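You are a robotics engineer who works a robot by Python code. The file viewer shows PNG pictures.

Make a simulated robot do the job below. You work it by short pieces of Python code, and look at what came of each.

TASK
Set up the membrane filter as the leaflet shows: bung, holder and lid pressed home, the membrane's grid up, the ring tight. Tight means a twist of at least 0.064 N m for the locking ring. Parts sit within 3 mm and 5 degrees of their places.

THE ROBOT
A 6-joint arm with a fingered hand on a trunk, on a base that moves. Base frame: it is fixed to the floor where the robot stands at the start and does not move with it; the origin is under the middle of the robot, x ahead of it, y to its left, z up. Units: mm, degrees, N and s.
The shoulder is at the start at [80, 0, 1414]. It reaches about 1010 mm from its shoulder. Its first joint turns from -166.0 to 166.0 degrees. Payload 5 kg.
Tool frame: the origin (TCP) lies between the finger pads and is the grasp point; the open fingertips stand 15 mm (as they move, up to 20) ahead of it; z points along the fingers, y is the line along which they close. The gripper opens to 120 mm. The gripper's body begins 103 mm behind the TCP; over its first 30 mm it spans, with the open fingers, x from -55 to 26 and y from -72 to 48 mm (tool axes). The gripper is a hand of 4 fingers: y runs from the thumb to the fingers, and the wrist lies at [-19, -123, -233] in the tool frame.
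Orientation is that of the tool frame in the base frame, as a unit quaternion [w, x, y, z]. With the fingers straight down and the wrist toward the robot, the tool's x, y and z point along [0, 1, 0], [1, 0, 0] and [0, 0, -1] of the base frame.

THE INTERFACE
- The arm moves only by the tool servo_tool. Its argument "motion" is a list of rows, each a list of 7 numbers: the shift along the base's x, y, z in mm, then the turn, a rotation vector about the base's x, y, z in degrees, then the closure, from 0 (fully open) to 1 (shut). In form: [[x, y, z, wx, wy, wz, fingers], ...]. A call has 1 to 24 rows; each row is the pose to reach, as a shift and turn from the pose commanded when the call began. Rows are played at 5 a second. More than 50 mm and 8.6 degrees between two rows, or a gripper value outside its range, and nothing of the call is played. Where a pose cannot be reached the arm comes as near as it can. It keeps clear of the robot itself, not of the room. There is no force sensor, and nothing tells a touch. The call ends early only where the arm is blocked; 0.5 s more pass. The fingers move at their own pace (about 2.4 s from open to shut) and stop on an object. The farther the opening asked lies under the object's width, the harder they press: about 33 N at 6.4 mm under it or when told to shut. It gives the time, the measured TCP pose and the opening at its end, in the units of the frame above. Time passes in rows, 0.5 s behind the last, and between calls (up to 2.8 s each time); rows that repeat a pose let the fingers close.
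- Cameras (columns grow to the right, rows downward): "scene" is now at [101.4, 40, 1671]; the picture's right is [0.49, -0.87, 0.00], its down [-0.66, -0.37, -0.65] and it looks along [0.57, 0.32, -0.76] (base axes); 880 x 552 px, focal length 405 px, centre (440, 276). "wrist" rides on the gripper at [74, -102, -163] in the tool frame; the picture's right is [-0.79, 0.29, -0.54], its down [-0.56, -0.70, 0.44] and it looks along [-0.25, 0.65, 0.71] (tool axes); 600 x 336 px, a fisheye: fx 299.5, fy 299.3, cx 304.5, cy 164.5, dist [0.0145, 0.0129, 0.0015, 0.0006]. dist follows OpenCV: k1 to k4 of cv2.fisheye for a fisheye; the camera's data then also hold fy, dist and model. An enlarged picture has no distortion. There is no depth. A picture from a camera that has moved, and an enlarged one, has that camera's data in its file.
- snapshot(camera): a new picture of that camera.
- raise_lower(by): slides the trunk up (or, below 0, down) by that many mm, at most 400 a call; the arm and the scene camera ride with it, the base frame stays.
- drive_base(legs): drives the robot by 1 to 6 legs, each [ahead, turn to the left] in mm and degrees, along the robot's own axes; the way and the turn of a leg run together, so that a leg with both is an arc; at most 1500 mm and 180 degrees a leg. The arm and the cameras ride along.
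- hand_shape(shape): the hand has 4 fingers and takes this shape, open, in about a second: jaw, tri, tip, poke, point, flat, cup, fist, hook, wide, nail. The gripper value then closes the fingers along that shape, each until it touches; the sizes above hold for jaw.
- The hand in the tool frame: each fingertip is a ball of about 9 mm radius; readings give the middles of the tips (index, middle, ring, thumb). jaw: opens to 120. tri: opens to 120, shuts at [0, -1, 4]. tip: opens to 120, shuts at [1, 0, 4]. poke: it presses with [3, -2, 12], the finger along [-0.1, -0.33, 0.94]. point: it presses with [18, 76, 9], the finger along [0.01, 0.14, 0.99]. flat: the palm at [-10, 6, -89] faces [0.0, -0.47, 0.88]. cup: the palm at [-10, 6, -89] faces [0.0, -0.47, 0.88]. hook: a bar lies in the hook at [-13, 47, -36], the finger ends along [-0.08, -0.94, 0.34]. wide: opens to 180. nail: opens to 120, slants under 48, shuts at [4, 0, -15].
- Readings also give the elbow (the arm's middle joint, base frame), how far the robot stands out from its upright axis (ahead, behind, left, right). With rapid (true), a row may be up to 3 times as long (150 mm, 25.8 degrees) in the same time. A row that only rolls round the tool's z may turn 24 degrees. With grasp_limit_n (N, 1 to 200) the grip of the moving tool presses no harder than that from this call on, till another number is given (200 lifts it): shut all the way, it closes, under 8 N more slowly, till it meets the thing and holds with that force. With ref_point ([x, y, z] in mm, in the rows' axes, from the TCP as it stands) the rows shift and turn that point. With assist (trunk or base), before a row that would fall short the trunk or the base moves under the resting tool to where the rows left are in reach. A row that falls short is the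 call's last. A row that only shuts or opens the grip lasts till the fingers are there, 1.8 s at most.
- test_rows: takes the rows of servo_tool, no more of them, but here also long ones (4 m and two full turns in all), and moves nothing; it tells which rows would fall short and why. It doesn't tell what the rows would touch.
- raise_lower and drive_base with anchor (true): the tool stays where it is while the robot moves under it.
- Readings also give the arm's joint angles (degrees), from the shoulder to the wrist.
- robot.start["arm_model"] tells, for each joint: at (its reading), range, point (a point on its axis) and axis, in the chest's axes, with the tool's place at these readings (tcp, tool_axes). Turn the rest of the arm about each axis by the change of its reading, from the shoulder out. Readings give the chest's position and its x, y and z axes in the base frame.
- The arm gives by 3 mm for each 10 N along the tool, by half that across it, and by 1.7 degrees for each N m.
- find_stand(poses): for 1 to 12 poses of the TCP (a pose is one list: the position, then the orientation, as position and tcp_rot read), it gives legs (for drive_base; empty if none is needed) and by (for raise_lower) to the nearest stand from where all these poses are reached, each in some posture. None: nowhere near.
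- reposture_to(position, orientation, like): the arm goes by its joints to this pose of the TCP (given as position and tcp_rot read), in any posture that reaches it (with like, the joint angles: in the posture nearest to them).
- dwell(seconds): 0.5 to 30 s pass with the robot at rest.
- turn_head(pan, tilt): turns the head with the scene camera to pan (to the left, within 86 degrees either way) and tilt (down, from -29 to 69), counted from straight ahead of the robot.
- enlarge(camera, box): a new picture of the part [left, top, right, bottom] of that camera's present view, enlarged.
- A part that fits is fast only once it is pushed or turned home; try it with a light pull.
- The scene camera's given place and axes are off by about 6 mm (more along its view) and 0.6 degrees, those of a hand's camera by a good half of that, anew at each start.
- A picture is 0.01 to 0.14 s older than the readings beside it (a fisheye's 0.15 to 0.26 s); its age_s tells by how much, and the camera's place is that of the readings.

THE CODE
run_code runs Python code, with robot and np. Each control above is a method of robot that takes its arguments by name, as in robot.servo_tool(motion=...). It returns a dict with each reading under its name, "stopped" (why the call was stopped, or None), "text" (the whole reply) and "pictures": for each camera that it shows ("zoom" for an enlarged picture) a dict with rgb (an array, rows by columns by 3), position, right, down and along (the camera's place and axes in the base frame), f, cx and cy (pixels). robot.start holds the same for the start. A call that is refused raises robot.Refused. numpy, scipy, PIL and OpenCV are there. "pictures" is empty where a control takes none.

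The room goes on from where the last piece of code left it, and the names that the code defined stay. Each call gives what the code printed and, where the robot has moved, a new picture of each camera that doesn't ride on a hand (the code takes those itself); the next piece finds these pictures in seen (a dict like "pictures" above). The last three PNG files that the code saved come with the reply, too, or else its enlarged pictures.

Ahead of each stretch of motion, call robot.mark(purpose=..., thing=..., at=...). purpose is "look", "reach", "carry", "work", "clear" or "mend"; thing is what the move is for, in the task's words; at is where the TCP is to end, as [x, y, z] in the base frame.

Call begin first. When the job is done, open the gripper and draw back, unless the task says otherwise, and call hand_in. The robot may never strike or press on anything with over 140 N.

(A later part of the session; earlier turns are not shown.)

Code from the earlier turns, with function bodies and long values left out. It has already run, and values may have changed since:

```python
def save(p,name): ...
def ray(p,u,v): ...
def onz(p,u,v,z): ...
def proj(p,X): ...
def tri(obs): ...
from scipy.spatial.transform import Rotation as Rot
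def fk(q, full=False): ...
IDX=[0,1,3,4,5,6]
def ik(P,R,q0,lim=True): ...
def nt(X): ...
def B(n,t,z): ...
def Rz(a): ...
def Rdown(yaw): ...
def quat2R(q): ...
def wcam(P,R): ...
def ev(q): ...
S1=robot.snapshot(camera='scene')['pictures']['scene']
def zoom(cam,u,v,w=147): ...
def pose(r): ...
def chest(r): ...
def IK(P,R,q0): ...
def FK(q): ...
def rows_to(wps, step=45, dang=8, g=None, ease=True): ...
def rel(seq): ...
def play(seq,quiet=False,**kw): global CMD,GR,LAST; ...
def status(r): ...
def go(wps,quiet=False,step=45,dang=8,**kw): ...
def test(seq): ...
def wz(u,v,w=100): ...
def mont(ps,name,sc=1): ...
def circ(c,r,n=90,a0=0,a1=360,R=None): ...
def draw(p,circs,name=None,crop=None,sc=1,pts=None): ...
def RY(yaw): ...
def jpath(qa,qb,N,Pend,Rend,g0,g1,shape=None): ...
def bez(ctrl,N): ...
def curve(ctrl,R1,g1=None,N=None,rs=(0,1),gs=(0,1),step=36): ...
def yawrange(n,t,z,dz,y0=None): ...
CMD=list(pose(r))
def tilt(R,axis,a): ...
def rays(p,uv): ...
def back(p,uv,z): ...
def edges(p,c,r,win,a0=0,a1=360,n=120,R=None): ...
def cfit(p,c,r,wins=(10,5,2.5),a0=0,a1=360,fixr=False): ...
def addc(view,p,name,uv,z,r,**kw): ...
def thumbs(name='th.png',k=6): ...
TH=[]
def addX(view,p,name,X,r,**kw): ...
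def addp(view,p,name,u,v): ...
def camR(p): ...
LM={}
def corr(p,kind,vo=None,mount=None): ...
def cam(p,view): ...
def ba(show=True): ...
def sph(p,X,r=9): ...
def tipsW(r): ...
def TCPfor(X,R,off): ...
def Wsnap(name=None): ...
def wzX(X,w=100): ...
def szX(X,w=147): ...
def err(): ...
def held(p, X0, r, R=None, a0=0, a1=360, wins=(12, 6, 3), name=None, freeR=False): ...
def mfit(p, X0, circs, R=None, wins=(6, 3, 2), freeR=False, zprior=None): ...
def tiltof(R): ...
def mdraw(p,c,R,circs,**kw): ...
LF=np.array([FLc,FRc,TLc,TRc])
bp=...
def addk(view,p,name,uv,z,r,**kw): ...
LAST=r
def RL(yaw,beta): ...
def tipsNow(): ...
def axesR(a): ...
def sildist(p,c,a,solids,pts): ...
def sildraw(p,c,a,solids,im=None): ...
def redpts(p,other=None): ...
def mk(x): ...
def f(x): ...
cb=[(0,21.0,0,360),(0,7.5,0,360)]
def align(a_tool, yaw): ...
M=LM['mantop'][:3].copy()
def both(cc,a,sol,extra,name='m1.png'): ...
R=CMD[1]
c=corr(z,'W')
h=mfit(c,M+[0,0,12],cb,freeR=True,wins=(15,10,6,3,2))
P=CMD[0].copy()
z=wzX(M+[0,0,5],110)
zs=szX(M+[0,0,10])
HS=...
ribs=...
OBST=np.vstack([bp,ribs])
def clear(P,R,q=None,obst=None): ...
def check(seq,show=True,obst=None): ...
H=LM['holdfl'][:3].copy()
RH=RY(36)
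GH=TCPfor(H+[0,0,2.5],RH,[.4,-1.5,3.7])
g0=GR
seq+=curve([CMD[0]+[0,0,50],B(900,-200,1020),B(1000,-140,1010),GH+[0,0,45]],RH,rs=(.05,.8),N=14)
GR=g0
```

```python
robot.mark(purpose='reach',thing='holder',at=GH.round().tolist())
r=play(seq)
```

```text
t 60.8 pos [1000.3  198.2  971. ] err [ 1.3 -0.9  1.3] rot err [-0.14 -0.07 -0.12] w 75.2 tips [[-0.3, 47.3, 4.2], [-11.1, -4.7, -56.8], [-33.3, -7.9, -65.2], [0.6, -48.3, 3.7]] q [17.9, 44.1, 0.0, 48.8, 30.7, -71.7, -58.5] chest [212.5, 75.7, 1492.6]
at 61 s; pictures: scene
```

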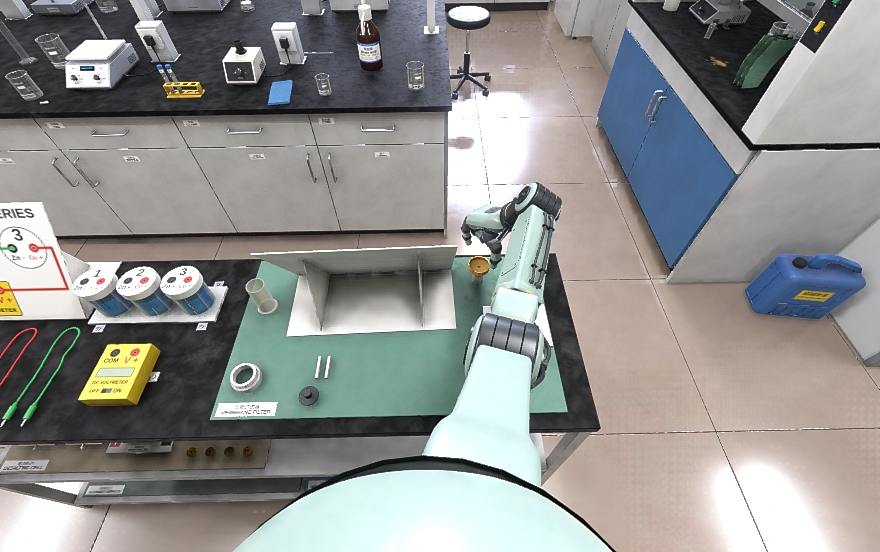

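```python
z=wzX(H,120);zs=szX(M+[0,0,12]);c=corr(z,'W');cs=corr(zs,'S')
X,_=addk('W7',z,'holdfl',H,None,3.9,wins=(10,5,2));TH.clear()
for dz,rr,w in ((0,25.8,6),(9,25.9,6),(9,28.3,5)):
    o=cfit(c,X+[0,0,dz],rr,wins=(w,3,2));print(dz,o[0]-X,o[1],o[3])
o=cfit(cs,M+[0,0,12],21,wins=(4,2));print('bung',o[0],o[1],o[3]);o=cfit(cs,M+[0,0,12],7.5,wins=(3,2));print('bung',o[0],o[1],o[3])
mont([draw(c,[(X,25.8),(X+[0,0,9],25.9),(X+[0,0,9],28.3),(X+[0,0,-3],28.7)]),zs],'m1.png')
Wsnap('w.png');
```

```text
W7 holdfl [997.4 196.5 918.5] 3.96 120
0 [0.03973992 0.26046259 0.        ] 25.55915780496949 65
9 [-0.0028417  -0.01298926  9.        ] 25.72460001654899 117
9 [0.46748164 0.12864876 9.        ] 28.18523495271357 98
bung [879.50183053  72.17320629 969.79122308] 21.0 0
bung [879.50183053  72.17320629 969.79122308] 7.5 0
at 61 s; pictures: m1.png, w.png
```

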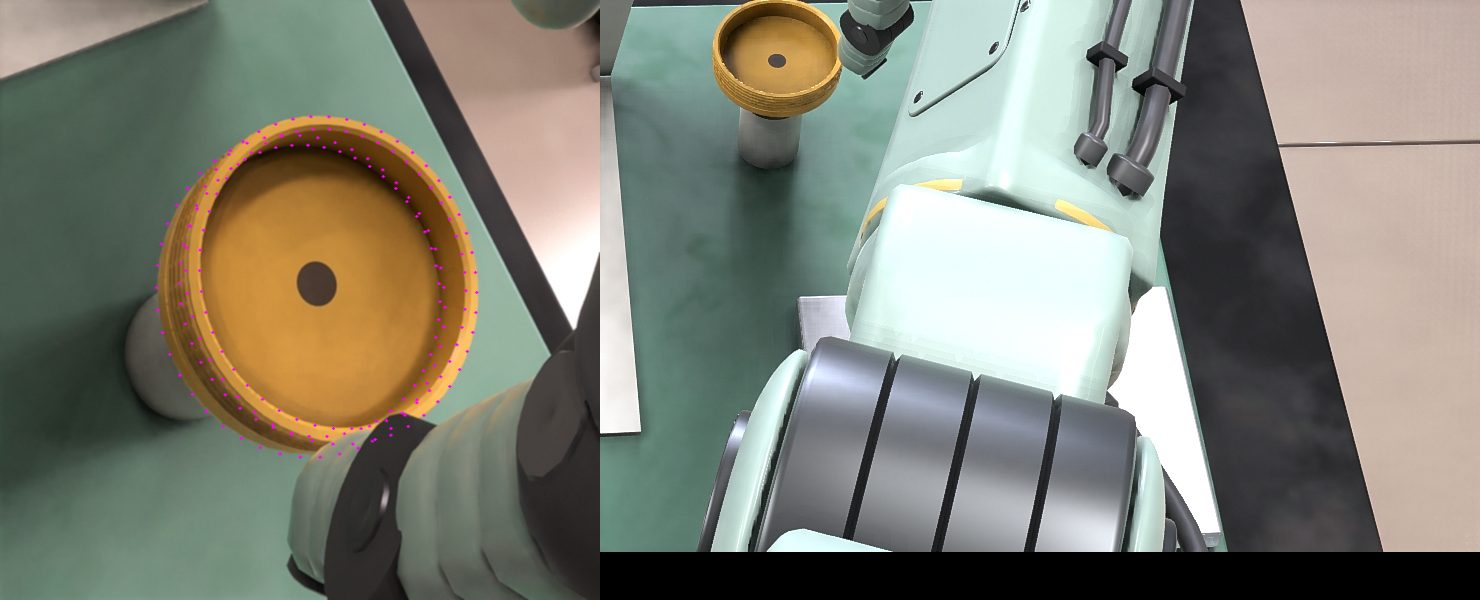

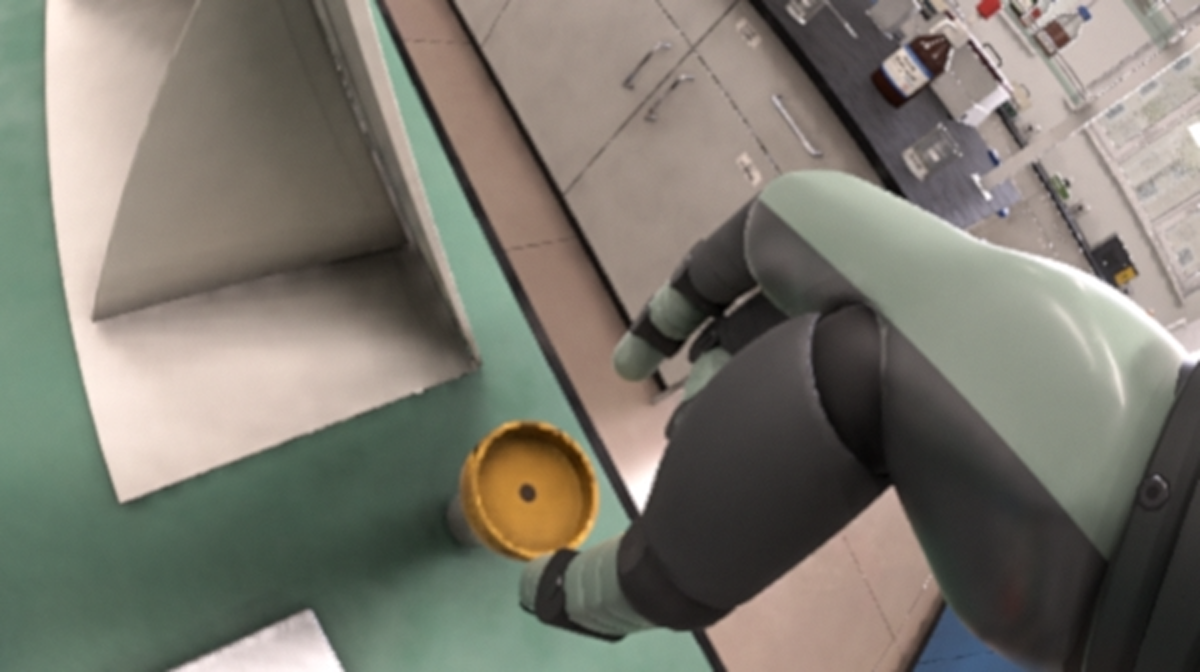

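```python
GH=TCPfor(X+[0,0,2.0],RH,[.3,-1.5,3.8]);P=GH-err()
seq=curve([P],RH,N=5)
r=play(seq+[(P,RH,1.0)],grasp_limit_n=8)
```

```text
t 64.1 pos [997.4 197.7 924.8] err [ 0.1 -0.7  1.8] rot err [-0.07 -0.22 -0.23] w 48.3 tips [[-0.1, 31.9, 4.2], [-11.6, -4.7, -63.9], [-32.8, -8.2, -72.9], [0.6, -37.5, 3.8]] q [17.9, 45.2, 0.0, 38.5, 32.7, -63.9, -63.7] chest [212.5, 75.6, 1492.6]
at 64 s; pictures: scene
```

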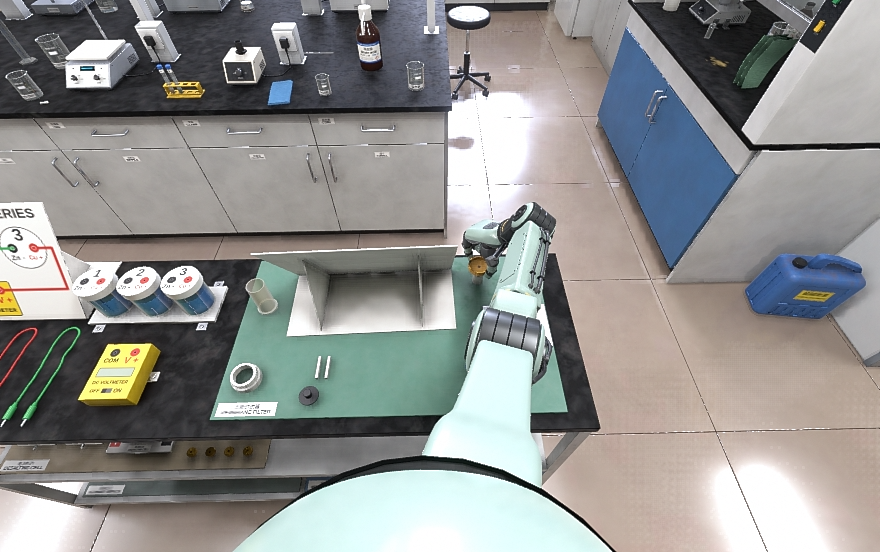

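```python
z=wzX(H,130);zs=szX(H);c=corr(z,'W');cs=corr(zs,'S');P_,R_=pose(LAST);print(tipsNow().round(1))
ch=[(0,3.93,0,360),(9,25.7,0,360),(9,28.0,0,360)]
Xh=cfit(c,X,3.9,wins=(25,10,5,2))[0]
h=mfit(c,Xh,ch,freeR=True,wins=(6,3,2));print(h[0],tiltof(h[1]),h[2],X,R_.T@(h[0]-P_))
both(h[0],h[1][:,2],[[(0,3.9),(9,25.7),(9,28)]],[])
```

```text
[[  0.2  31.7   3. ]
 [-10.8  -5.  -66. ]
 [-33.2  -8.3 -75. ]
 [ -0.3 -37.7   3. ]]
[993.07576059 196.93241348 922.14694557] [1.01 0.94] (108, 118) [997.41508816 196.45596335 918.48615718] [ 3.01090493 -3.21005819  2.63759575]
at 64 s; pictures: scene, m1.png
```

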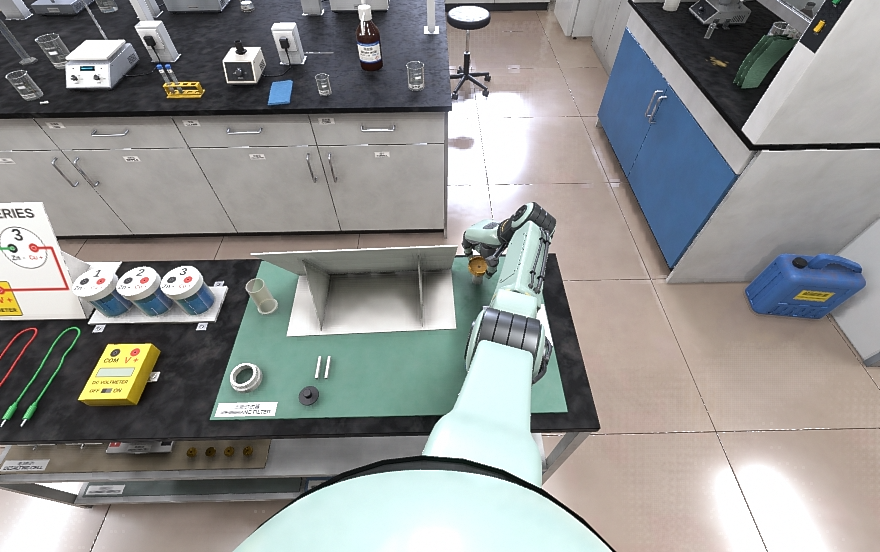

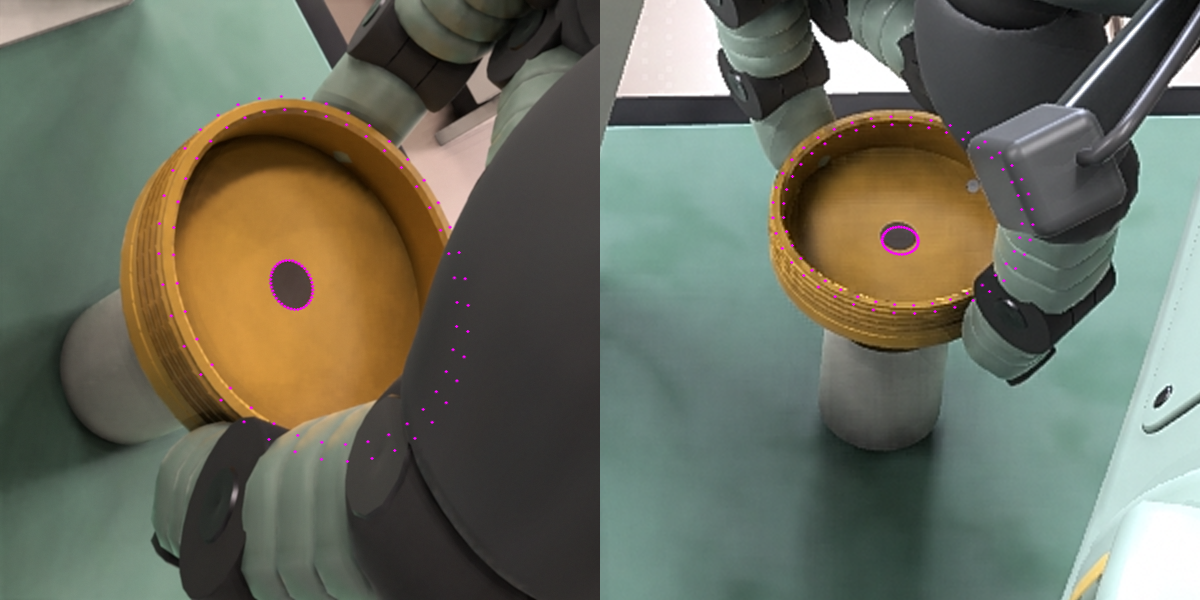

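```python
P=CMD[0].copy();robot.mark(purpose='carry',thing='holder',at=[879,72,1030])
r=play([(P+[0,0,k],RH,1.) for k in (4,11,21,33,46,58,66)])
```

```text
t 66.0 pos [996.4 198.4 991.1] err [-0.9 -0.   2.1] rot err [-0.22 -0.29 -0.23] w 48.4 tips [[-0.1, 31.9, 4.2], [-10.4, -1.3, -70.0], [-33.4, -5.5, -77.7], [0.6, -37.5, 3.8]] q [17.9, 43.1, 0.0, 53.8, 30.1, -75.0, -56.4] chest [212.6, 75.5, 1492.6]
at 66 s; pictures: scene
```

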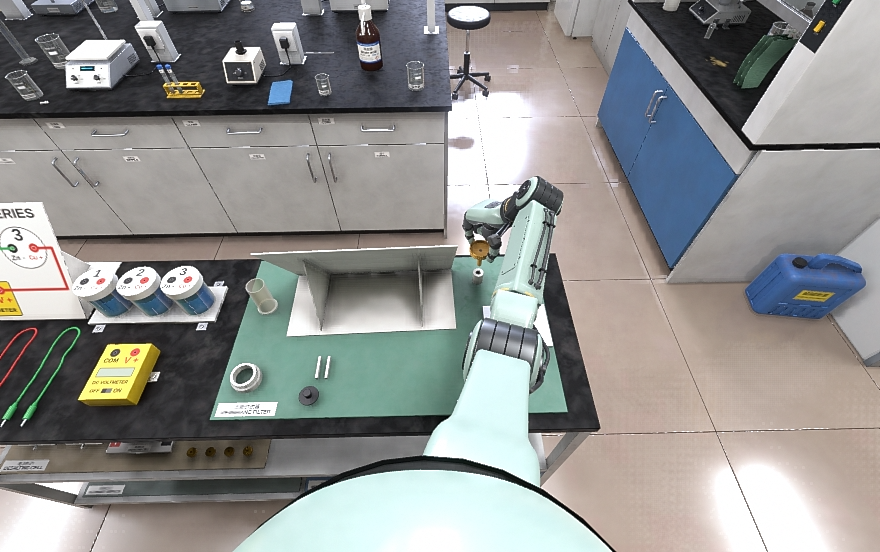

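```python
P_,R_=pose(LAST);X0=P_+R_@np.array([.3,-3,6])
z=wzX(X0-[0,0,10],150);zs=szX(X0-[0,0,20]);c=corr(z,'W');cs=corr(zs,'S');print(tipsNow().round(1))
Xa=cfit(c,X0,3.9,wins=(15,10,5,2))[0];Xb=cfit(cs,X0,3.9,wins=(8,4,2))[0]
Xt,e=tri([(c,*proj(c,Xa)),(cs,*proj(cs,Xb))]);print(Xa,Xb,Xt,e)
for q in (c,cs):
    for rr in (25.7,28):
        o=cfit(q,Xa+[0,0,9],rr,wins=(4,3,2));print(o[0],o[1],o[3])
h=mfit(c,Xa,ch,freeR=True,wins=(4,3,2),zprior=Xa[2]);print(h[0],tiltof(h[1]),h[2],R_.T@(h[0]-P_))
both(h[0],h[1][:,2],[[(9,25.7),(-30,6),(-40,6),(-50,6)]],[])
```

```text
[[  0.2  31.7   3. ]
 [-11.2  -2.2 -72. ]
 [-32.8  -6.1 -80. ]
 [ -0.3 -37.7   3. ]]
[995.12786609 198.16017005 985.09822903] [994.9544134  198.25816644 985.09822903] [995.86890082 198.38463429 984.06277526] [array([ 0. , -0.1]), array([0., 0.])]
[995.06837937 198.12779519 994.09822903] 25.656720939976264 75
[995.67691991 198.28194654 994.09822903] 28.121389152393338 66
[994.27041746 197.67968397 994.09822903] 26.42245160353851 63
[995.49474043 198.50514164 994.09822903] 27.969106330791885 74
[995.12428931 198.11616658 985.09536375] [-0.05  0.39] (122, 129) [ 0.88884649 -0.99194332  5.99913794]
at 66 s; pictures: scene, m1.png
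```

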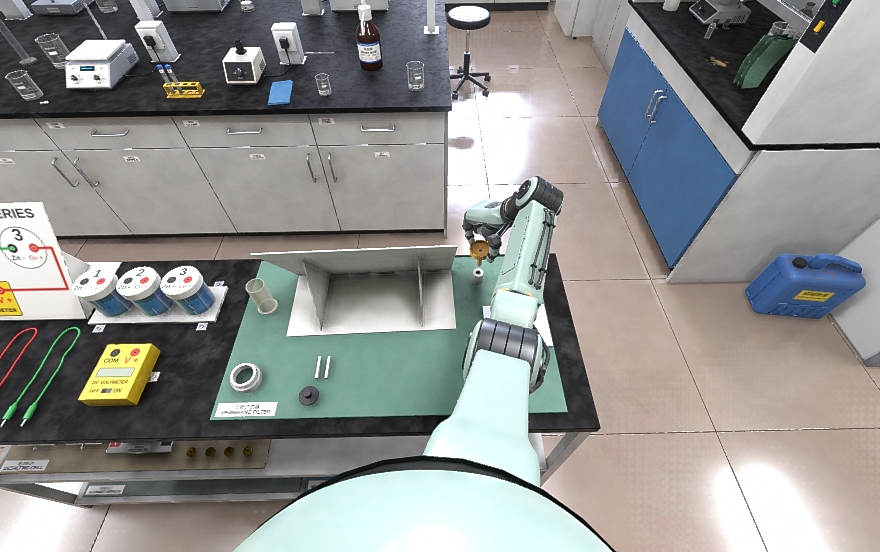

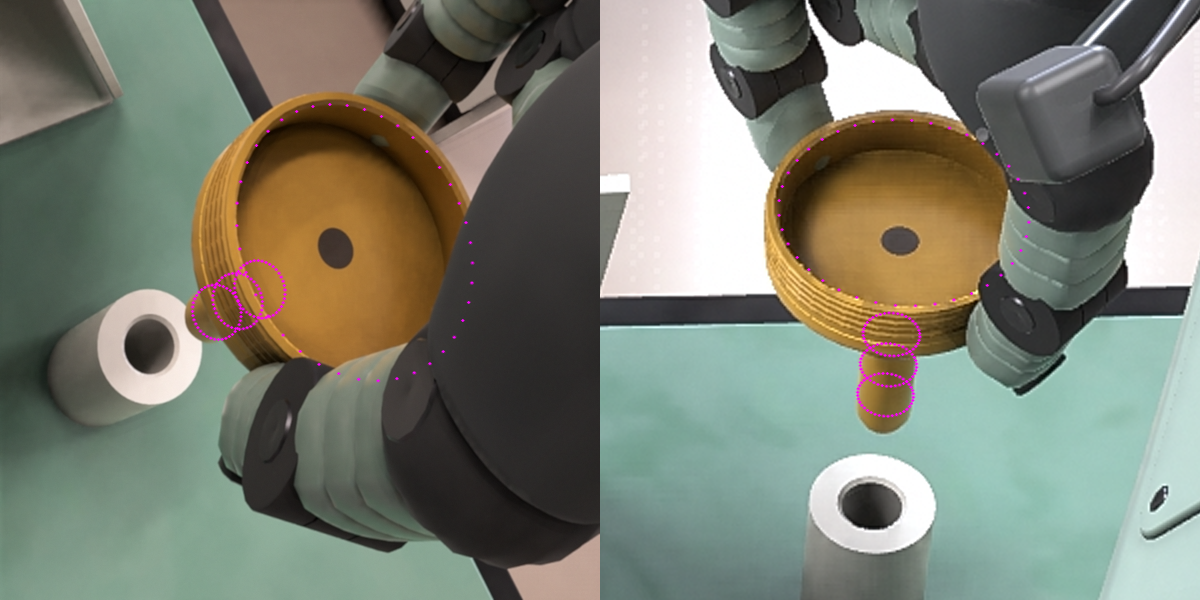

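```python
def vis(X,P,R,q,campos):
    S=P+HS[:,:3]@R.T;rad=HS[:,3].copy();p=FK(q)[2]
    S=np.vstack([S]+[p[3]+(p[5]-p[3])*s for s in np.linspace(0,.85,9)]+[p[1]+(p[3]-p[1])*s for s in np.linspace(.3,1,6)]);rad=np.r_[rad,[38]*9,[55]*6]
    d=X-campos;L=np.linalg.norm(d);d/=L;s=(S-campos)@d;m=np.linalg.norm(S-campos-s[:,None]*d,axis=1)-rad;m=m*L/s;m[s>L+5]=99;i=m.argmin();return round(m[i]),int(i)
o=cfit(cs,onz(cs,*proj(cs,np.r_[H[:2],896]),896),14,wins=(10,5,2));o2=cfit(c,np.r_[H[:2],896],14,wins=(15,8,4,2));print(o[0],o[1],o[3],o2[0],o2[1],o2[3],H)
for yaw in (-90,-80,-70,-60,-50,-30,0,20,35,50,60,70):
    out=[]
    for zz in (1041,998):
        Pm=np.r_[M[:2],zz];q,e=IK(Pm,RY(yaw),[15,15,0,100,0,-80,-yaw]);out.append((round(e,1),round(clear(Pm,RY(yaw),q)[0]),vis(M+[0,0,15],Pm,RY(yaw),q,cs['position']),vis(Pm-[0,0,5],Pm,RY(yaw),q,cs['position'])))
    print(yaw,out)
```

```text
[996.17642482 198.2113144  896.        ] 14.00082139432414 120 [996.60766332 198.27312401 896.        ] 13.971537602139767 107 [997.80019381 198.17893376 918.48615718]
-90 [(np.float64(0.0), 81, (38, 16), (10, 16)), (np.float64(0.0), 49, (15, 16), (9, 16))]
-80 [(np.float64(0.0), 71, (33, 13), (15, 15)), (np.float64(0.0), 34, (21, 16), (11, 6))]
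-70 [(np.float64(0.0), 66, (27, 13), (13, 6)), (np.float64(0.0), 27, (21, 6), (9, 6))]
-60 [(np.float64(0.0), 68, (20, 13), (11, 6)), (np.float64(0.0), 30, (18, 11), (7, 6))]
-50 [(np.float64(0.0), 77, (-4, 24), (1, 25)), (np.float64(0.0), 43, (1, 25), (0, 25))]
-30 [(np.float64(0.0), 105, (-41, 24), (-53, 25)), (np.float64(0.0), 81, (-54, 25), (-43, 25))]
0 [(np.float64(0.0), 126, (6, 13), (-5, 11)), (np.float64(0.0), 128, (1, 11), (-6, 11))]
20 [(np.float64(0.0), 109, (14, 0), (-17, 0)), (np.float64(0.0), 111, (-15, 0), (-19, 0))]
35 [(np.float64(0.0), 97, (31, 13), (26, 11)), (np.float64(0.0), 101, (25, 13), (24, 11))]
50 [(np.float64(0.0), 89, (39, 13), (26, 15)), (np.float64(0.0), 95, (29, 13), (26, 15))]
60 [(np.float64(0.0), 85, (44, 13), (26, 15)), (np.float64(0.0), 93, (32, 13), (25, 15))]
70 [(np.float64(0.0), 84, (49, 13), (25, 15)), (np.float64(0.0), 93, (34, 13), (24, 15))]
at 66 s; pictures: none, as the robot has not moved
```

```python
oh=R_.T@(h[0]-P_);R4=RY(40);T=TCPfor(M+[0,0,12+57+8],R4,oh)-[0,0,1]
seq=curve([CMD[0]+B(-20,-15,55),T+[0,0,22],T],R4,N=9)
ok,w=check(seq,False)
if ok and w>25: r=play(seq)
```

```text
ok True worst clearance 64
t 68.4 pos [ 879.6   70.5 1040. ] err [-1.2 -2.   0.2] rot err [ 0.    0.   -0.03] w 48.4 tips [[-0.1, 31.9, 4.2], [-10.4, -1.3, -70.0], [-33.4, -5.5, -77.7], [0.6, -37.5, 3.8]] q [31.7, 29.9, 0.0, 86.2, 35.8, -100.6, -60.3] chest [212.8, 75.6, 1492.6]
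at 68 s; pictures: scene
```

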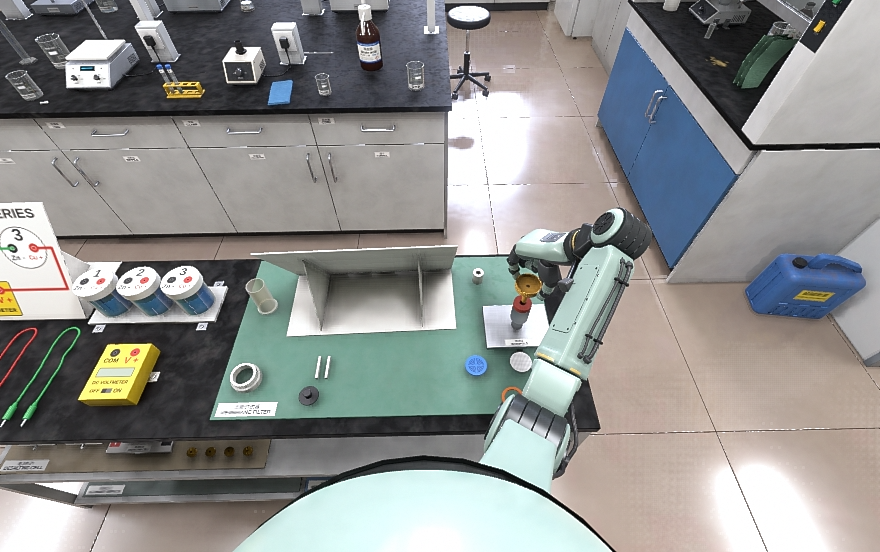

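```python
P_,R_=pose(LAST);X0=P_+R_@oh;BT=M+[0,0,12]
z=wzX(X0-[0,0,25],150);zs=szX(X0-[0,0,35]);c=corr(z,'W');cs=corr(zs,'S');print(tipsNow().round(1))
res_={}
for nm,q in (('w',c),('s',cs)):
    Xa=cfit(q,X0,3.9,wins=(10,5,2))[0];h=mfit(q,Xa,ch,freeR=True,wins=(3,2),zprior=Xa[2]);o=cfit(q,BT,21,wins=(10,5,2),fixr=True)
    print(nm,'floor',h[0].round(1),tiltof(h[1]),h[2],'tip',(h[0]-h[1][:,2]*57).round(1),'bung',o[0].round(1),o[3]);res_[nm]=(h,o)
def pair(Lw,Ls,name='m1.png',ctr=None,half=150):
    uv=proj(cs,ctr);mont([draw(c,Lw),draw(cs,Ls,crop=(max(0,uv[0]-half),max(0,uv[1]-half),uv[0]+half,uv[1]+half),sc=300/half)],name)
LL=[[(res_[k][0][0]-res_[k][0][1][:,2]*57,4.7),(res_[k][1][0],21),(res_[k][1][0],7.5)] for k in 'ws']
pair(*LL,ctr=X0-[0,0,40])
```

```text
[[ -0.2  31.6   3.8]
 [-11.   -1.9 -71.2]
 [-33.4  -5.4 -79.2]
 [ -0.3 -37.2   2.8]]
w floor [ 878.7   70.5 1034. ] [0.24 0.5 ] (109, 123) tip [878.5  70.  977. ] bung [879.1  72.2 969.8] 73
s floor [ 879.7   70.8 1034. ] [-0.3   0.63] (227, 244) tip [880.   70.1 977. ] bung [879.4  72.2 969.8] 100
at 68 s; pictures: scene, m1.png
```

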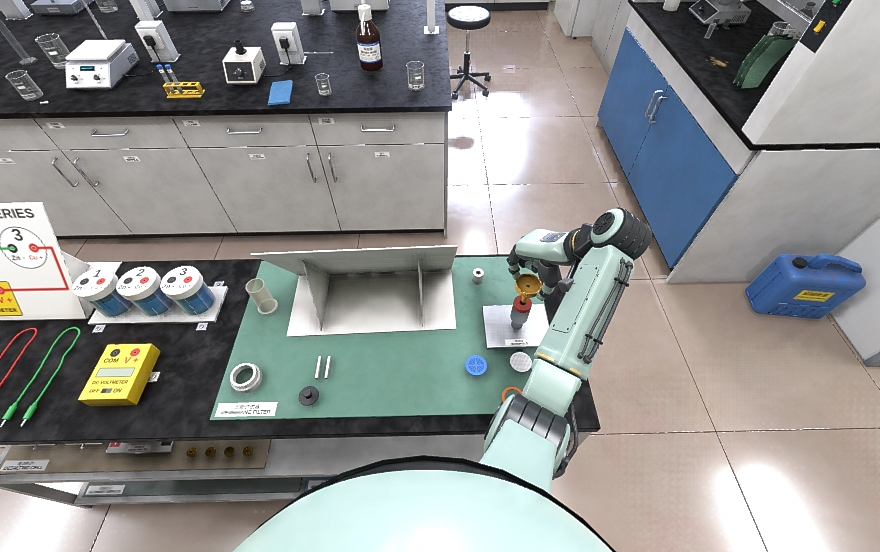

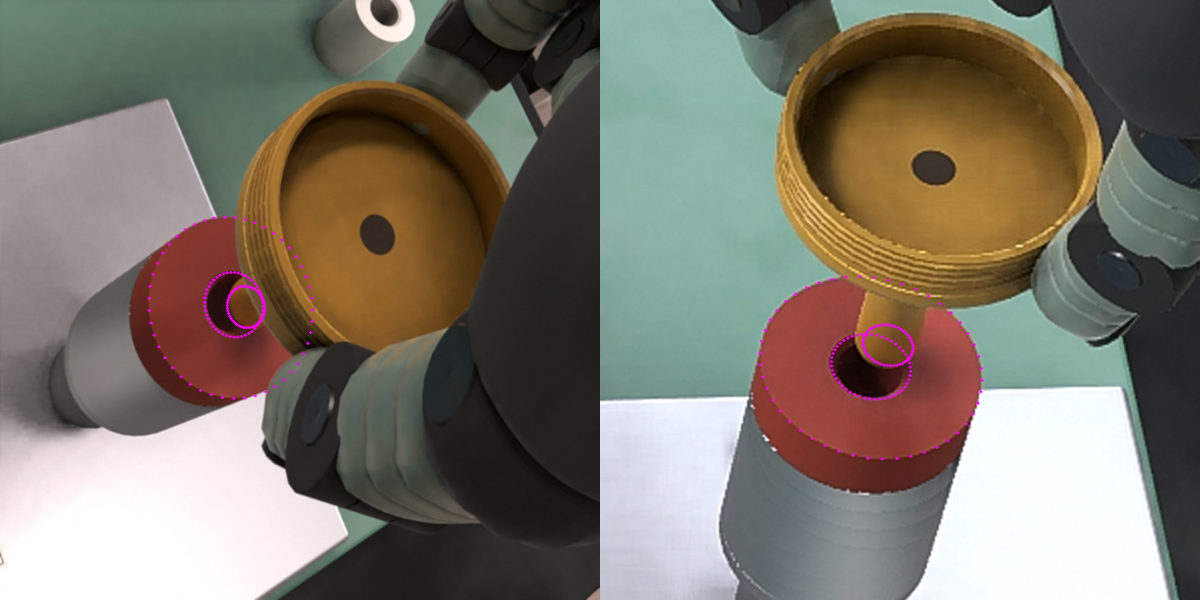

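```python
P=CMD[0]+[.3,1.6,0];R=CMD[1]
robot.mark(purpose='work',thing='holder',at=(P+[0,0,-41]).round().tolist())
r=play([(P+[0,0,-k],R,1.) for k in (2,6,10,15,21,27,33,37,40,41)])
```

```text
t 71.1 pos [ 881.3   72.7 1000.1] err [ 0.2 -1.4  1.3] rot err [ 0.14  0.08 -0.17] w 46.4 tips [[0.0, 28.7, 3.7], [-10.4, -1.3, -70.0], [-33.4, -5.5, -77.7], [1.4, -34.8, 2.2]] q [31.5, 28.3, 0.0, 81.8, 35.1, -95.7, -63.6] chest [212.6, 75.4, 1492.5]
at 71 s; pictures: scene
```

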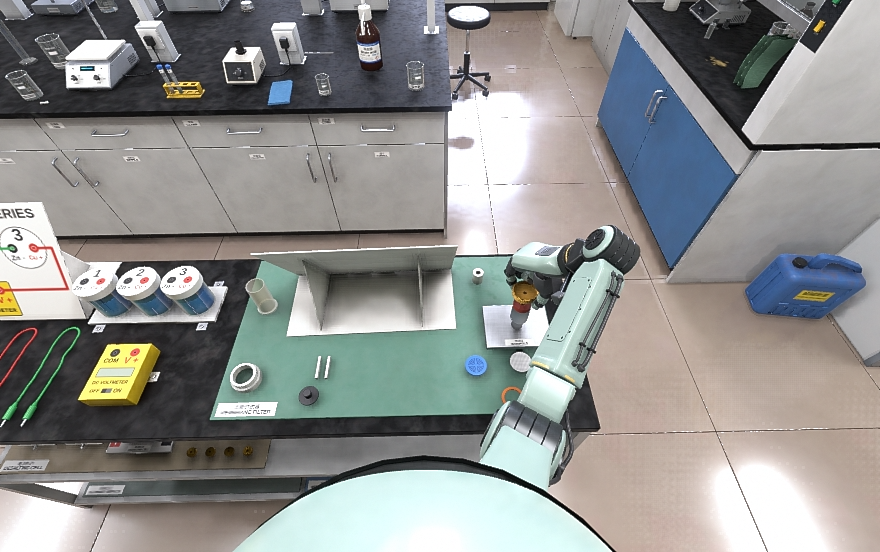

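```python
def holdlook():
    global c,cs
    P_,R_=pose(LAST);X0=P_+R_@oh
    z=wzX(X0-[0,0,10],130);zs=szX(X0-[0,0,15]);c=corr(z,'W');cs=corr(zs,'S')
    for nm,q in (('w',c),('s',cs)):
        Xa=cfit(q,X0,3.9,wins=(14,8,4,2))[0];o,d=ray(q,*proj(q,Xa));s_=((M[:2]-o[:2])@d[:2])/(d[:2]@d[:2]);Xb=o+d*s_
        h=mfit(q,Xb,ch,freeR=True,wins=(3,2),zprior=Xb[2]);print(nm,'floor on axis',Xb.round(1),tiltof(h[1]),h[2],'pred',X0.round(1))
    pair([(BT-[0,0,12],21)],[(BT-[0,0,12],21)],ctr=X0-[0,0,15],half=110)
holdlook()
```

```text
w floor on axis [ 874.3   82.7 1161.8] [0. 0.] (0, 0) pred [880.   72.4 994.1]
s floor on axis [879.6  73.1 990.2] [ 1.9  -0.79] (78, 102) pred [880.   72.4 994.1]
at 71 s; pictures: m1.png
```

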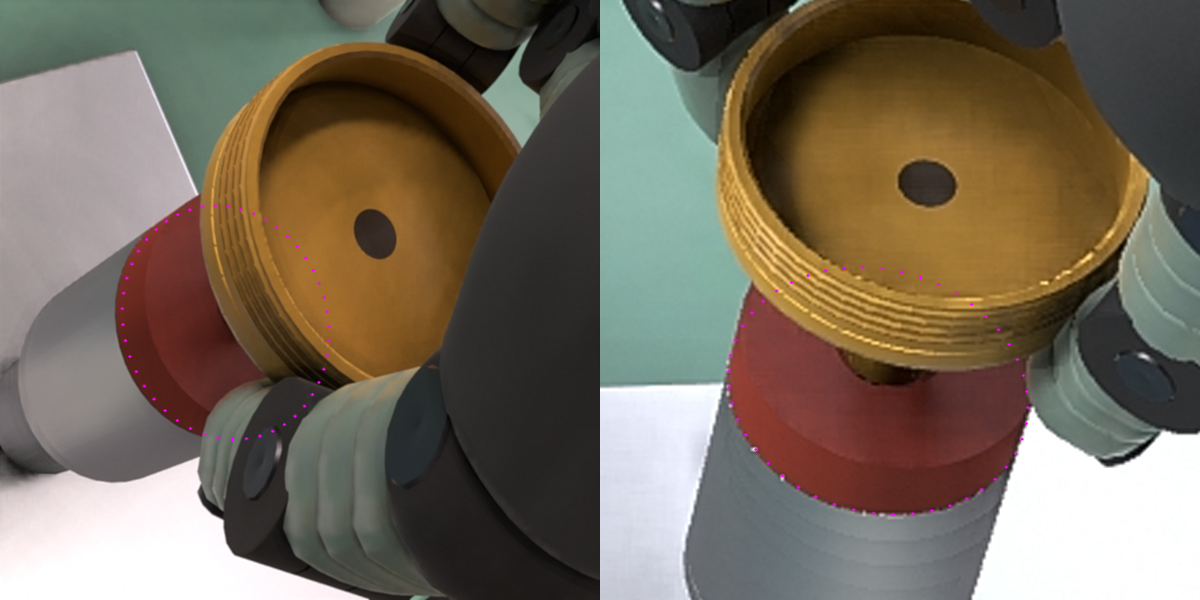

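```python
Xa=cfit(cs,np.r_[M[:2],1006],3.9,wins=(14,8,4,2))[0];o,d=ray(cs,*proj(cs,Xa));print(o+d*((M[:2]-o[:2])@d[:2])/(d[:2]@d[:2]))
P=CMD[0].copy()
r=play([(P,R,.4),(P+[0,0,8],R,.4),(P+[0,0,20],R,.4),(P+[0,0,31],R,.4),(P+[0,0,35],R,.4),(P+[0,0,35],R,1.)],grasp_limit_n=10)
```

```text
[ 879.55367736   73.13169365 1007.46242148]
t 76.8 pos [ 881.9   73.6 1035.1] err [ 0.8 -0.5  1.3] rot err [ 0.14  0.08 -0.17] w 0.0 tips [[3.8, 4.9, 5.0], [-10.7, -3.5, -59.0], [-32.0, -8.1, -69.6], [0.4, -8.6, 3.6]] q [31.4, 29.7, 0.0, 85.7, 35.6, -100.0, -60.4] chest [212.5, 75.5, 1492.6]
at 77 s; pictures: scene
```

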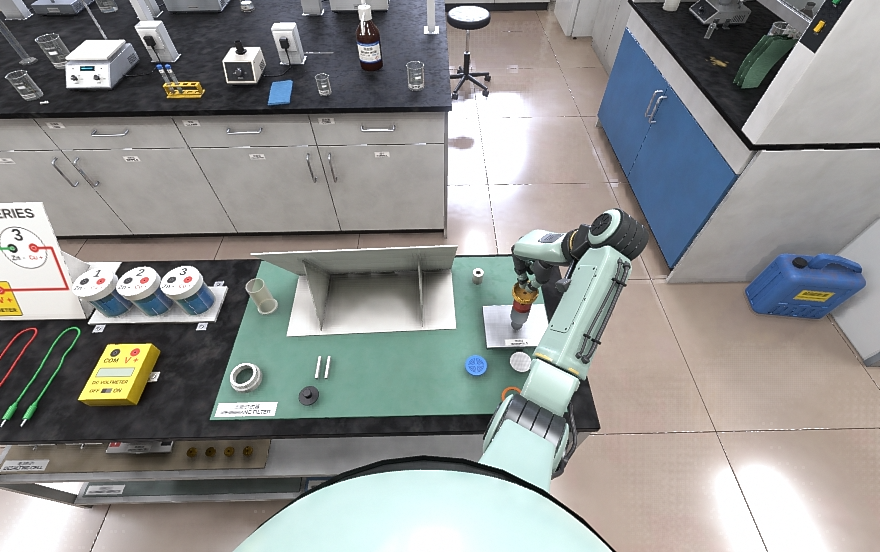

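```python
def onaxis(q,X0,rr,wins=(8,4,2),**kw):
    Xa,r_,E,n=cfit(q,X0,rr,wins=wins,**kw);o,d=ray(q,*proj(q,Xa));return (o+d*((M[:2]-o[:2])@d[:2])/(d[:2]@d[:2])).round(1),round(r_,2),n
X0=np.r_[M[:2],1005];z=wzX(X0,130);zs=szX(X0);c=corr(z,'W');cs=corr(zs,'S');print(tipsNow().round(1))
print(onaxis(cs,X0,3.9),onaxis(cs,X0+[0,0,9],25.7),onaxis(c,X0+[0,0,9],25.7))
pair([(X0+[0,0,9],25.7)],[(X0+[0,0,9],25.7)],ctr=X0,half=130)
```

```text
[[  4.1   4.4   3.8]
 [-12.1  -4.3 -63.2]
 [-32.8  -8.8 -72.2]
 [ -0.4  -8.2   2.8]]
(array([ 879.6,   73.1, 1007.6]), np.float64(3.9), np.int64(120)) (array([ 879.5,   72.2, 1017.9]), np.float64(27.24), np.int64(80)) (array([ 879.6,   72. , 1014.4]), np.float64(25.79), np.int64(35))
at 79 s; pictures: scene, m1.png
```

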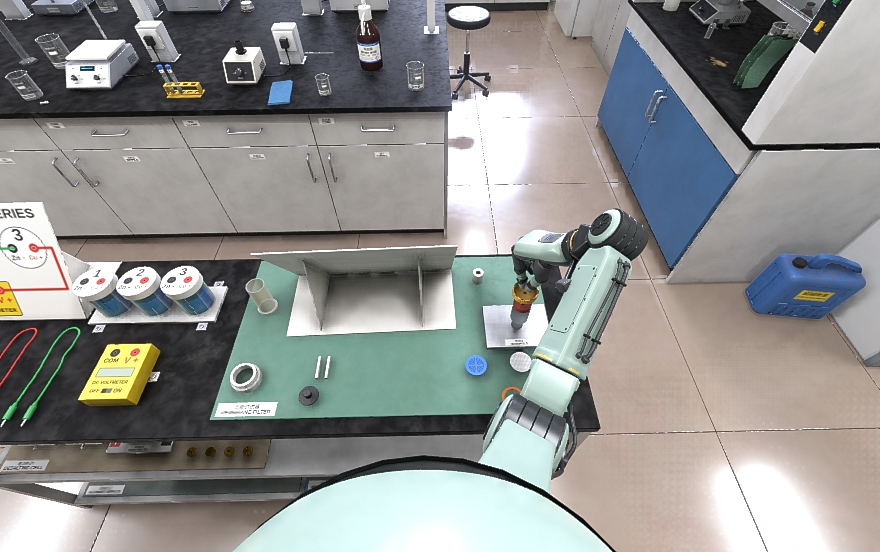

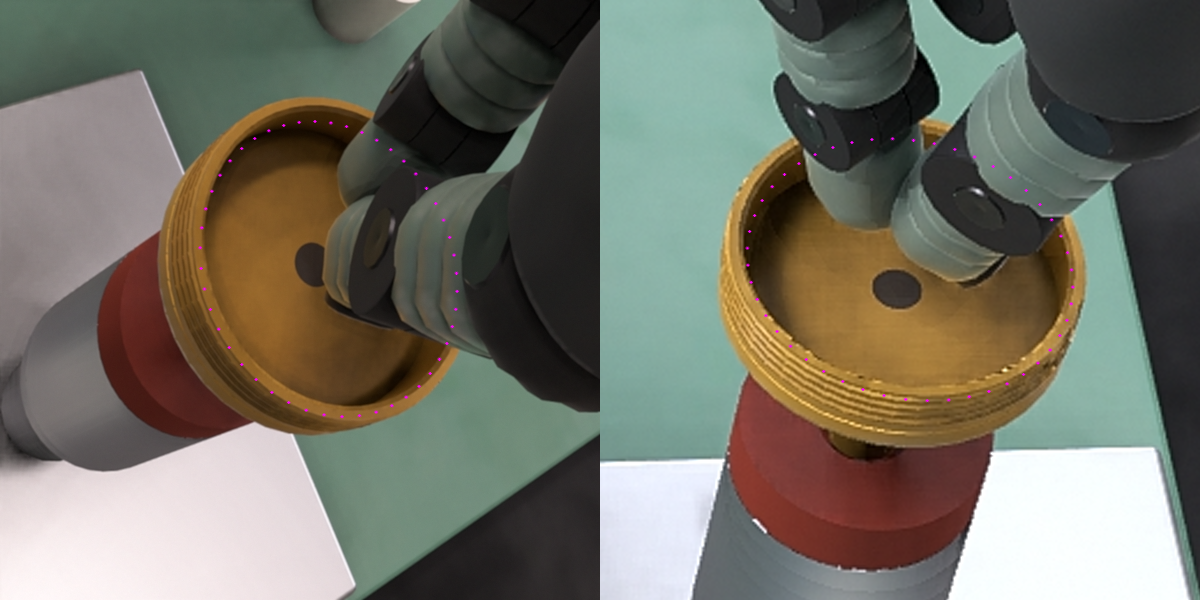

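```python
P_,R_=pose(LAST);pc=P_+R_@np.array([2,-1.9,4.3]);P=CMD[0]+np.r_[M[:2]+[0,.4]-pc[:2],0];print(pc,P-CMD[0])
r=play([(P+[0,0,-k],R,1.) for k in (5,10,14,17,20,23,25)])
```

```text
[ 879.18404185   73.09572241 1030.80241051] [ 0.31778869 -0.52251612  0.        ]
t 82.5 pos [ 881.6   73.7 1017.4] err [0.2 0.1 8.6] rot err [ 0.11 -0.03 -0.17] w 0.0 tips [[3.6, 5.8, 5.5], [-11.8, -4.1, -67.1], [-33.0, -6.2, -76.5], [-1.6, -8.1, 4.2]] q [31.5, 29.0, 0.0, 83.4, 35.2, -97.5, -62.3] chest [211.4, 74.8, 1492.5]
at 83 s; pictures: scene
```

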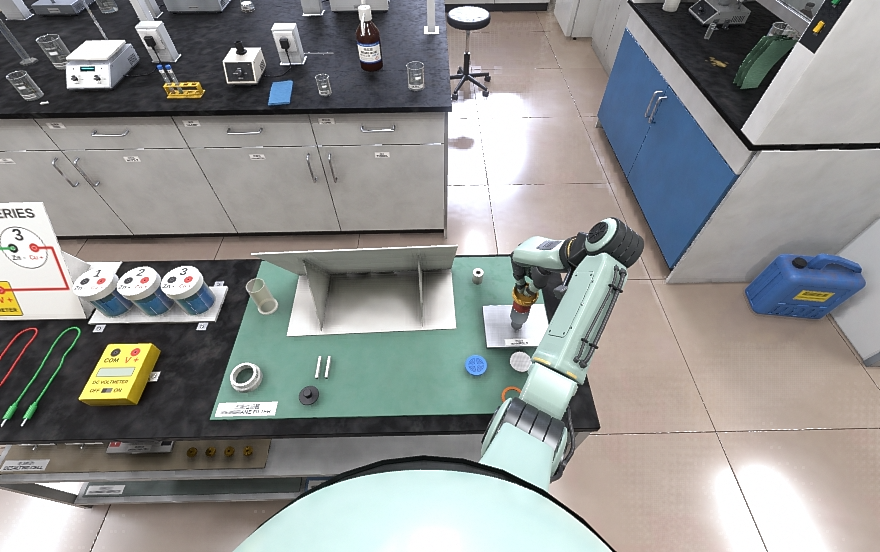

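```python
def rimz(z0):
    global c,cs
    X0=np.r_[M[:2],z0];z=wzX(X0,130);zs=szX(X0);c=corr(z,'W');cs=corr(zs,'S')
    best=None
    for zz in np.arange(z0-14,z0+14,2.):
        h=mfit(cs,np.r_[M[:2],zz],[(9,25.7,0,360),(9,28,0,360)],wins=(3,2),zprior=zz)
        if best is None or h[2][0]>best[2][0]: best=h
    o,d=ray(cs,*proj(cs,best[0]));X=o+d*((M[:2]-o[:2])@d[:2])/(d[:2]@d[:2]);print('floor',X.round(1),best[2])
    pair([(X+[0,0,9],25.7)],[(X+[0,0,9],25.7)],ctr=X0,half=130);return X
rimz(1000);print(tipsNow().round(1))
```

```text
floor [ 879.5   71.8 1001.2] (131, 160)
[[  2.9   5.7   3.8]
 [-12.1  -4.8 -68.2]
 [-33.4  -6.6 -77.2]
 [ -1.2  -8.2   2.8]]
at 83 s; pictures: scene, m1.png
```

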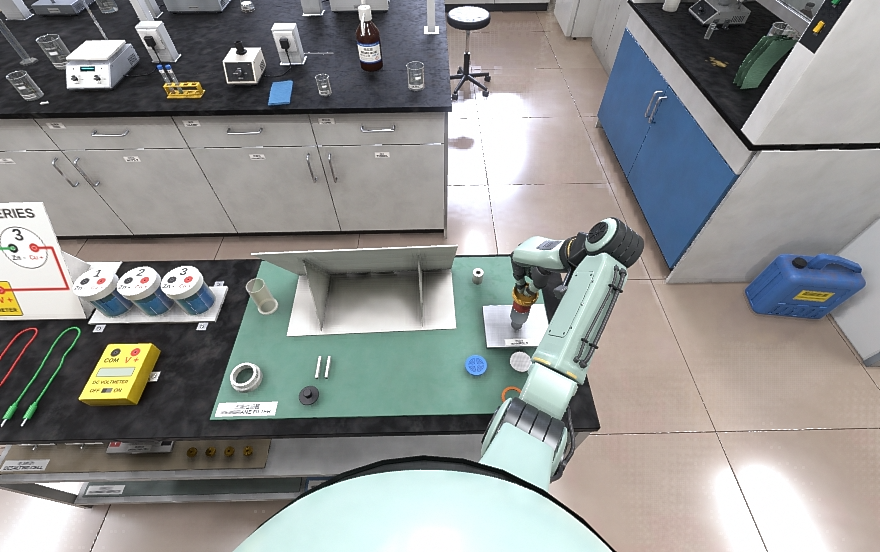

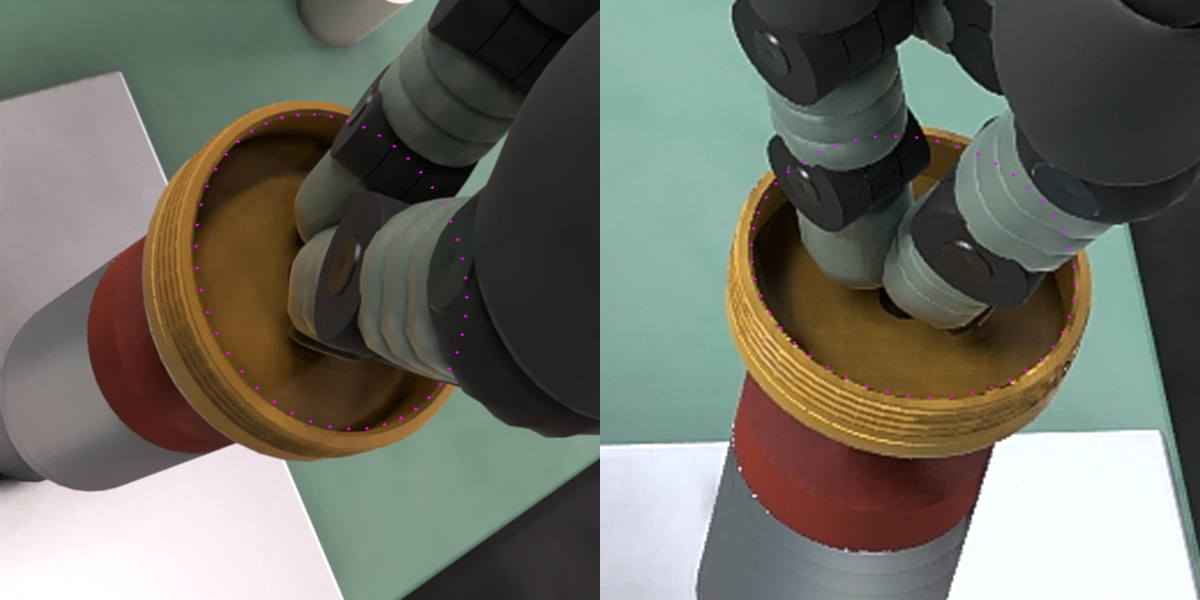

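```python
P=CMD[0].copy()
r=play([(P+[0,0,-k],R,1.) for k in (2,4,6,8,10)])
```

```text
t 84.0 pos [ 881.    73.4 1009.6] err [-0.4 -0.2 10.8] rot err [ 0.08 -0.14 -0.14] w 0.0 tips [[3.6, 5.8, 5.5], [-11.9, -3.7, -60.3], [-33.3, -7.7, -69.5], [-1.6, -8.1, 4.2]] q [31.3, 28.7, 0.0, 82.6, 35.2, -96.4, -62.9] chest [209.2, 74.0, 1492.9]
at 84 s; pictures: scene
```

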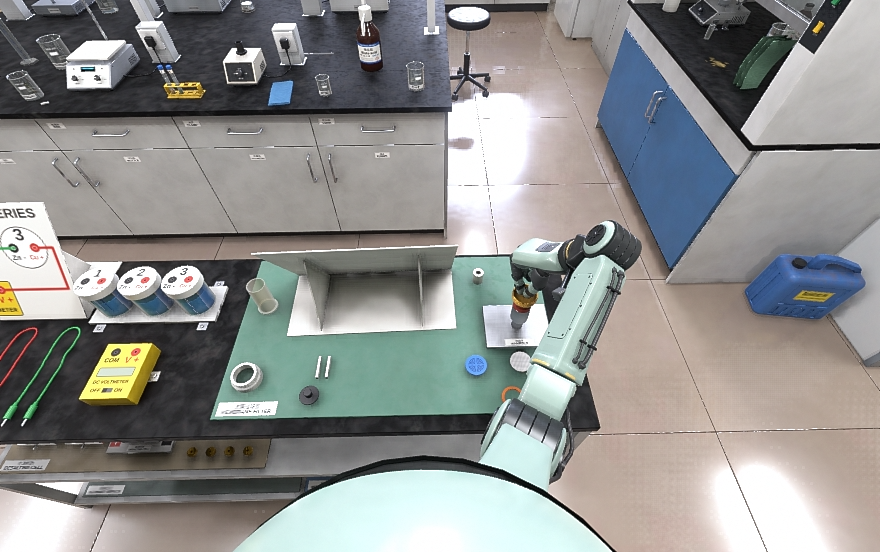

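```python
rimz(994);print(tipsNow().round(1))
```

```text
floor [879.5  72.  994.7] (134, 163)
[[  2.9   5.7   3.8]
 [-12.1  -4.8 -62.2]
 [-32.6  -7.2 -71.2]
 [ -1.2  -8.2   2.8]]
at 84 s; pictures: scene, m1.png
```

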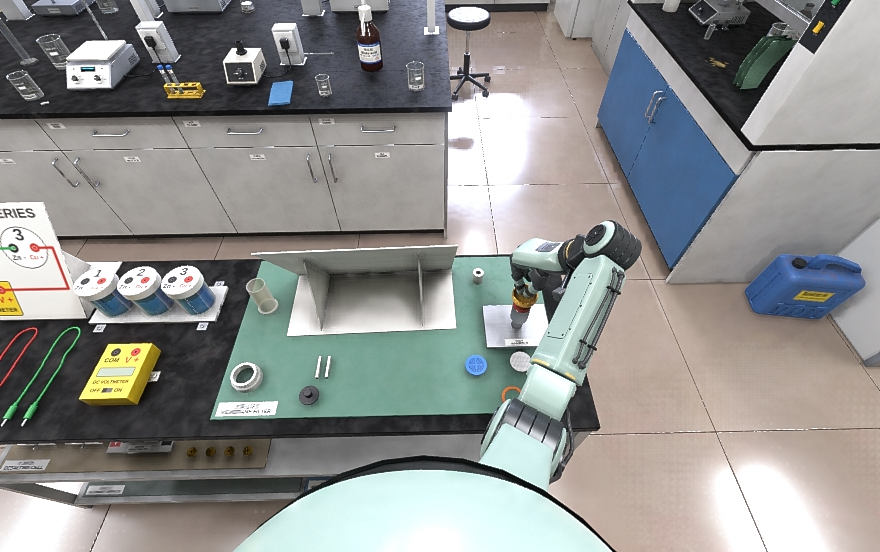

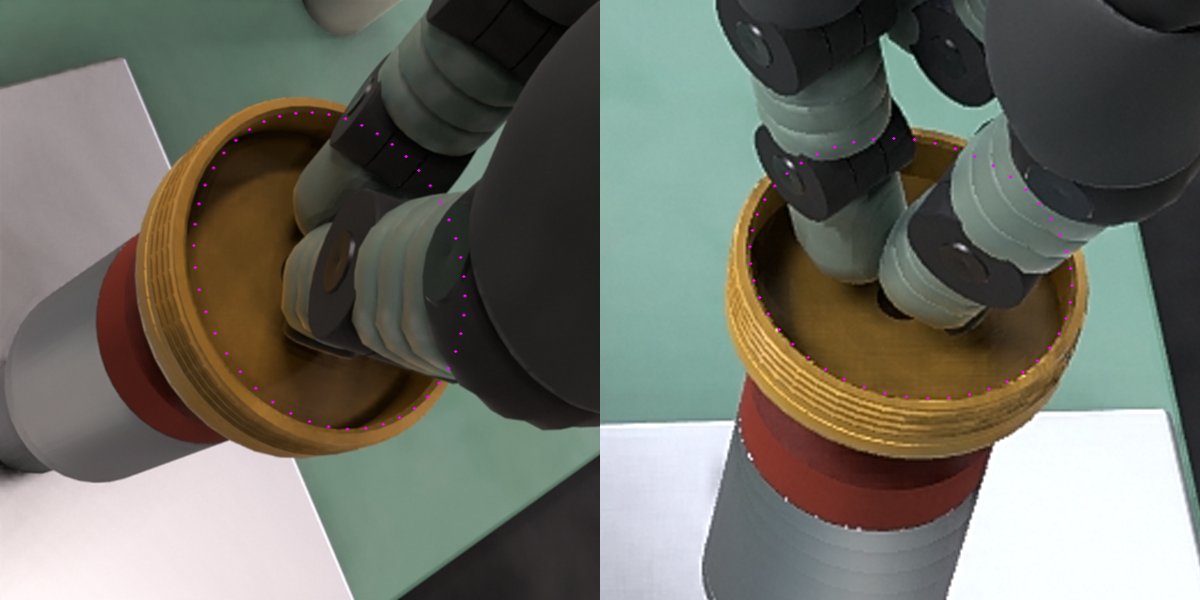

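```python
P=CMD[0].copy()
r=play([(P+[0,0,-k],R,1.) for k in (2,4,5.5)])
```

```text
t 85.2 pos [ 882.    72.  1009.1] err [ 0.6 -1.6 15.8] rot err [-0.06 -0.22 -0.03] w 0.0 tips [[3.6, 5.8, 5.5], [-11.8, -4.4, -56.6], [-33.2, -9.2, -66.8], [-1.3, -7.9, 4.5]] q [31.3, 28.9, 0.0, 82.2, 34.9, -96.2, -63.0] chest [208.8, 73.5, 1492.8]
at 85 s; pictures: scene
```

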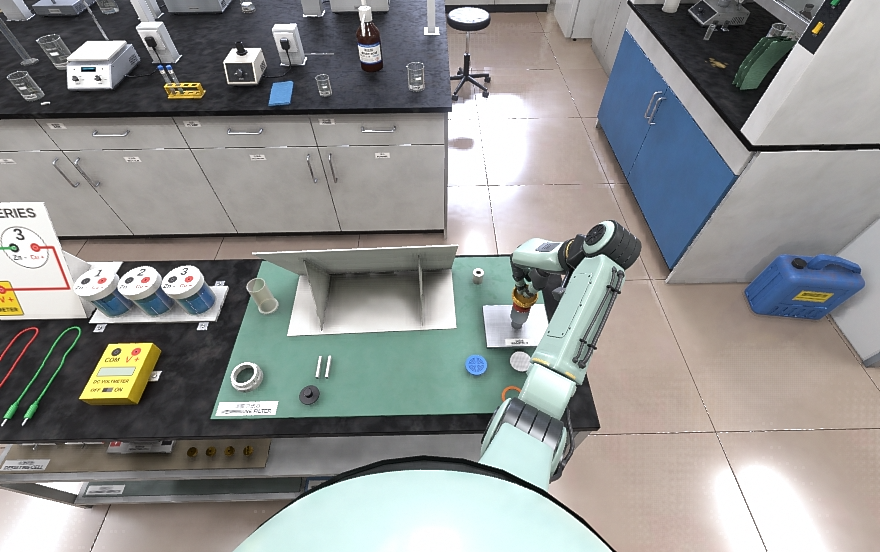

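```python
rimz(993);
```

```text
floor [879.5  71.9 994.1] (131, 141)
at 86 s; pictures: m1.png
```

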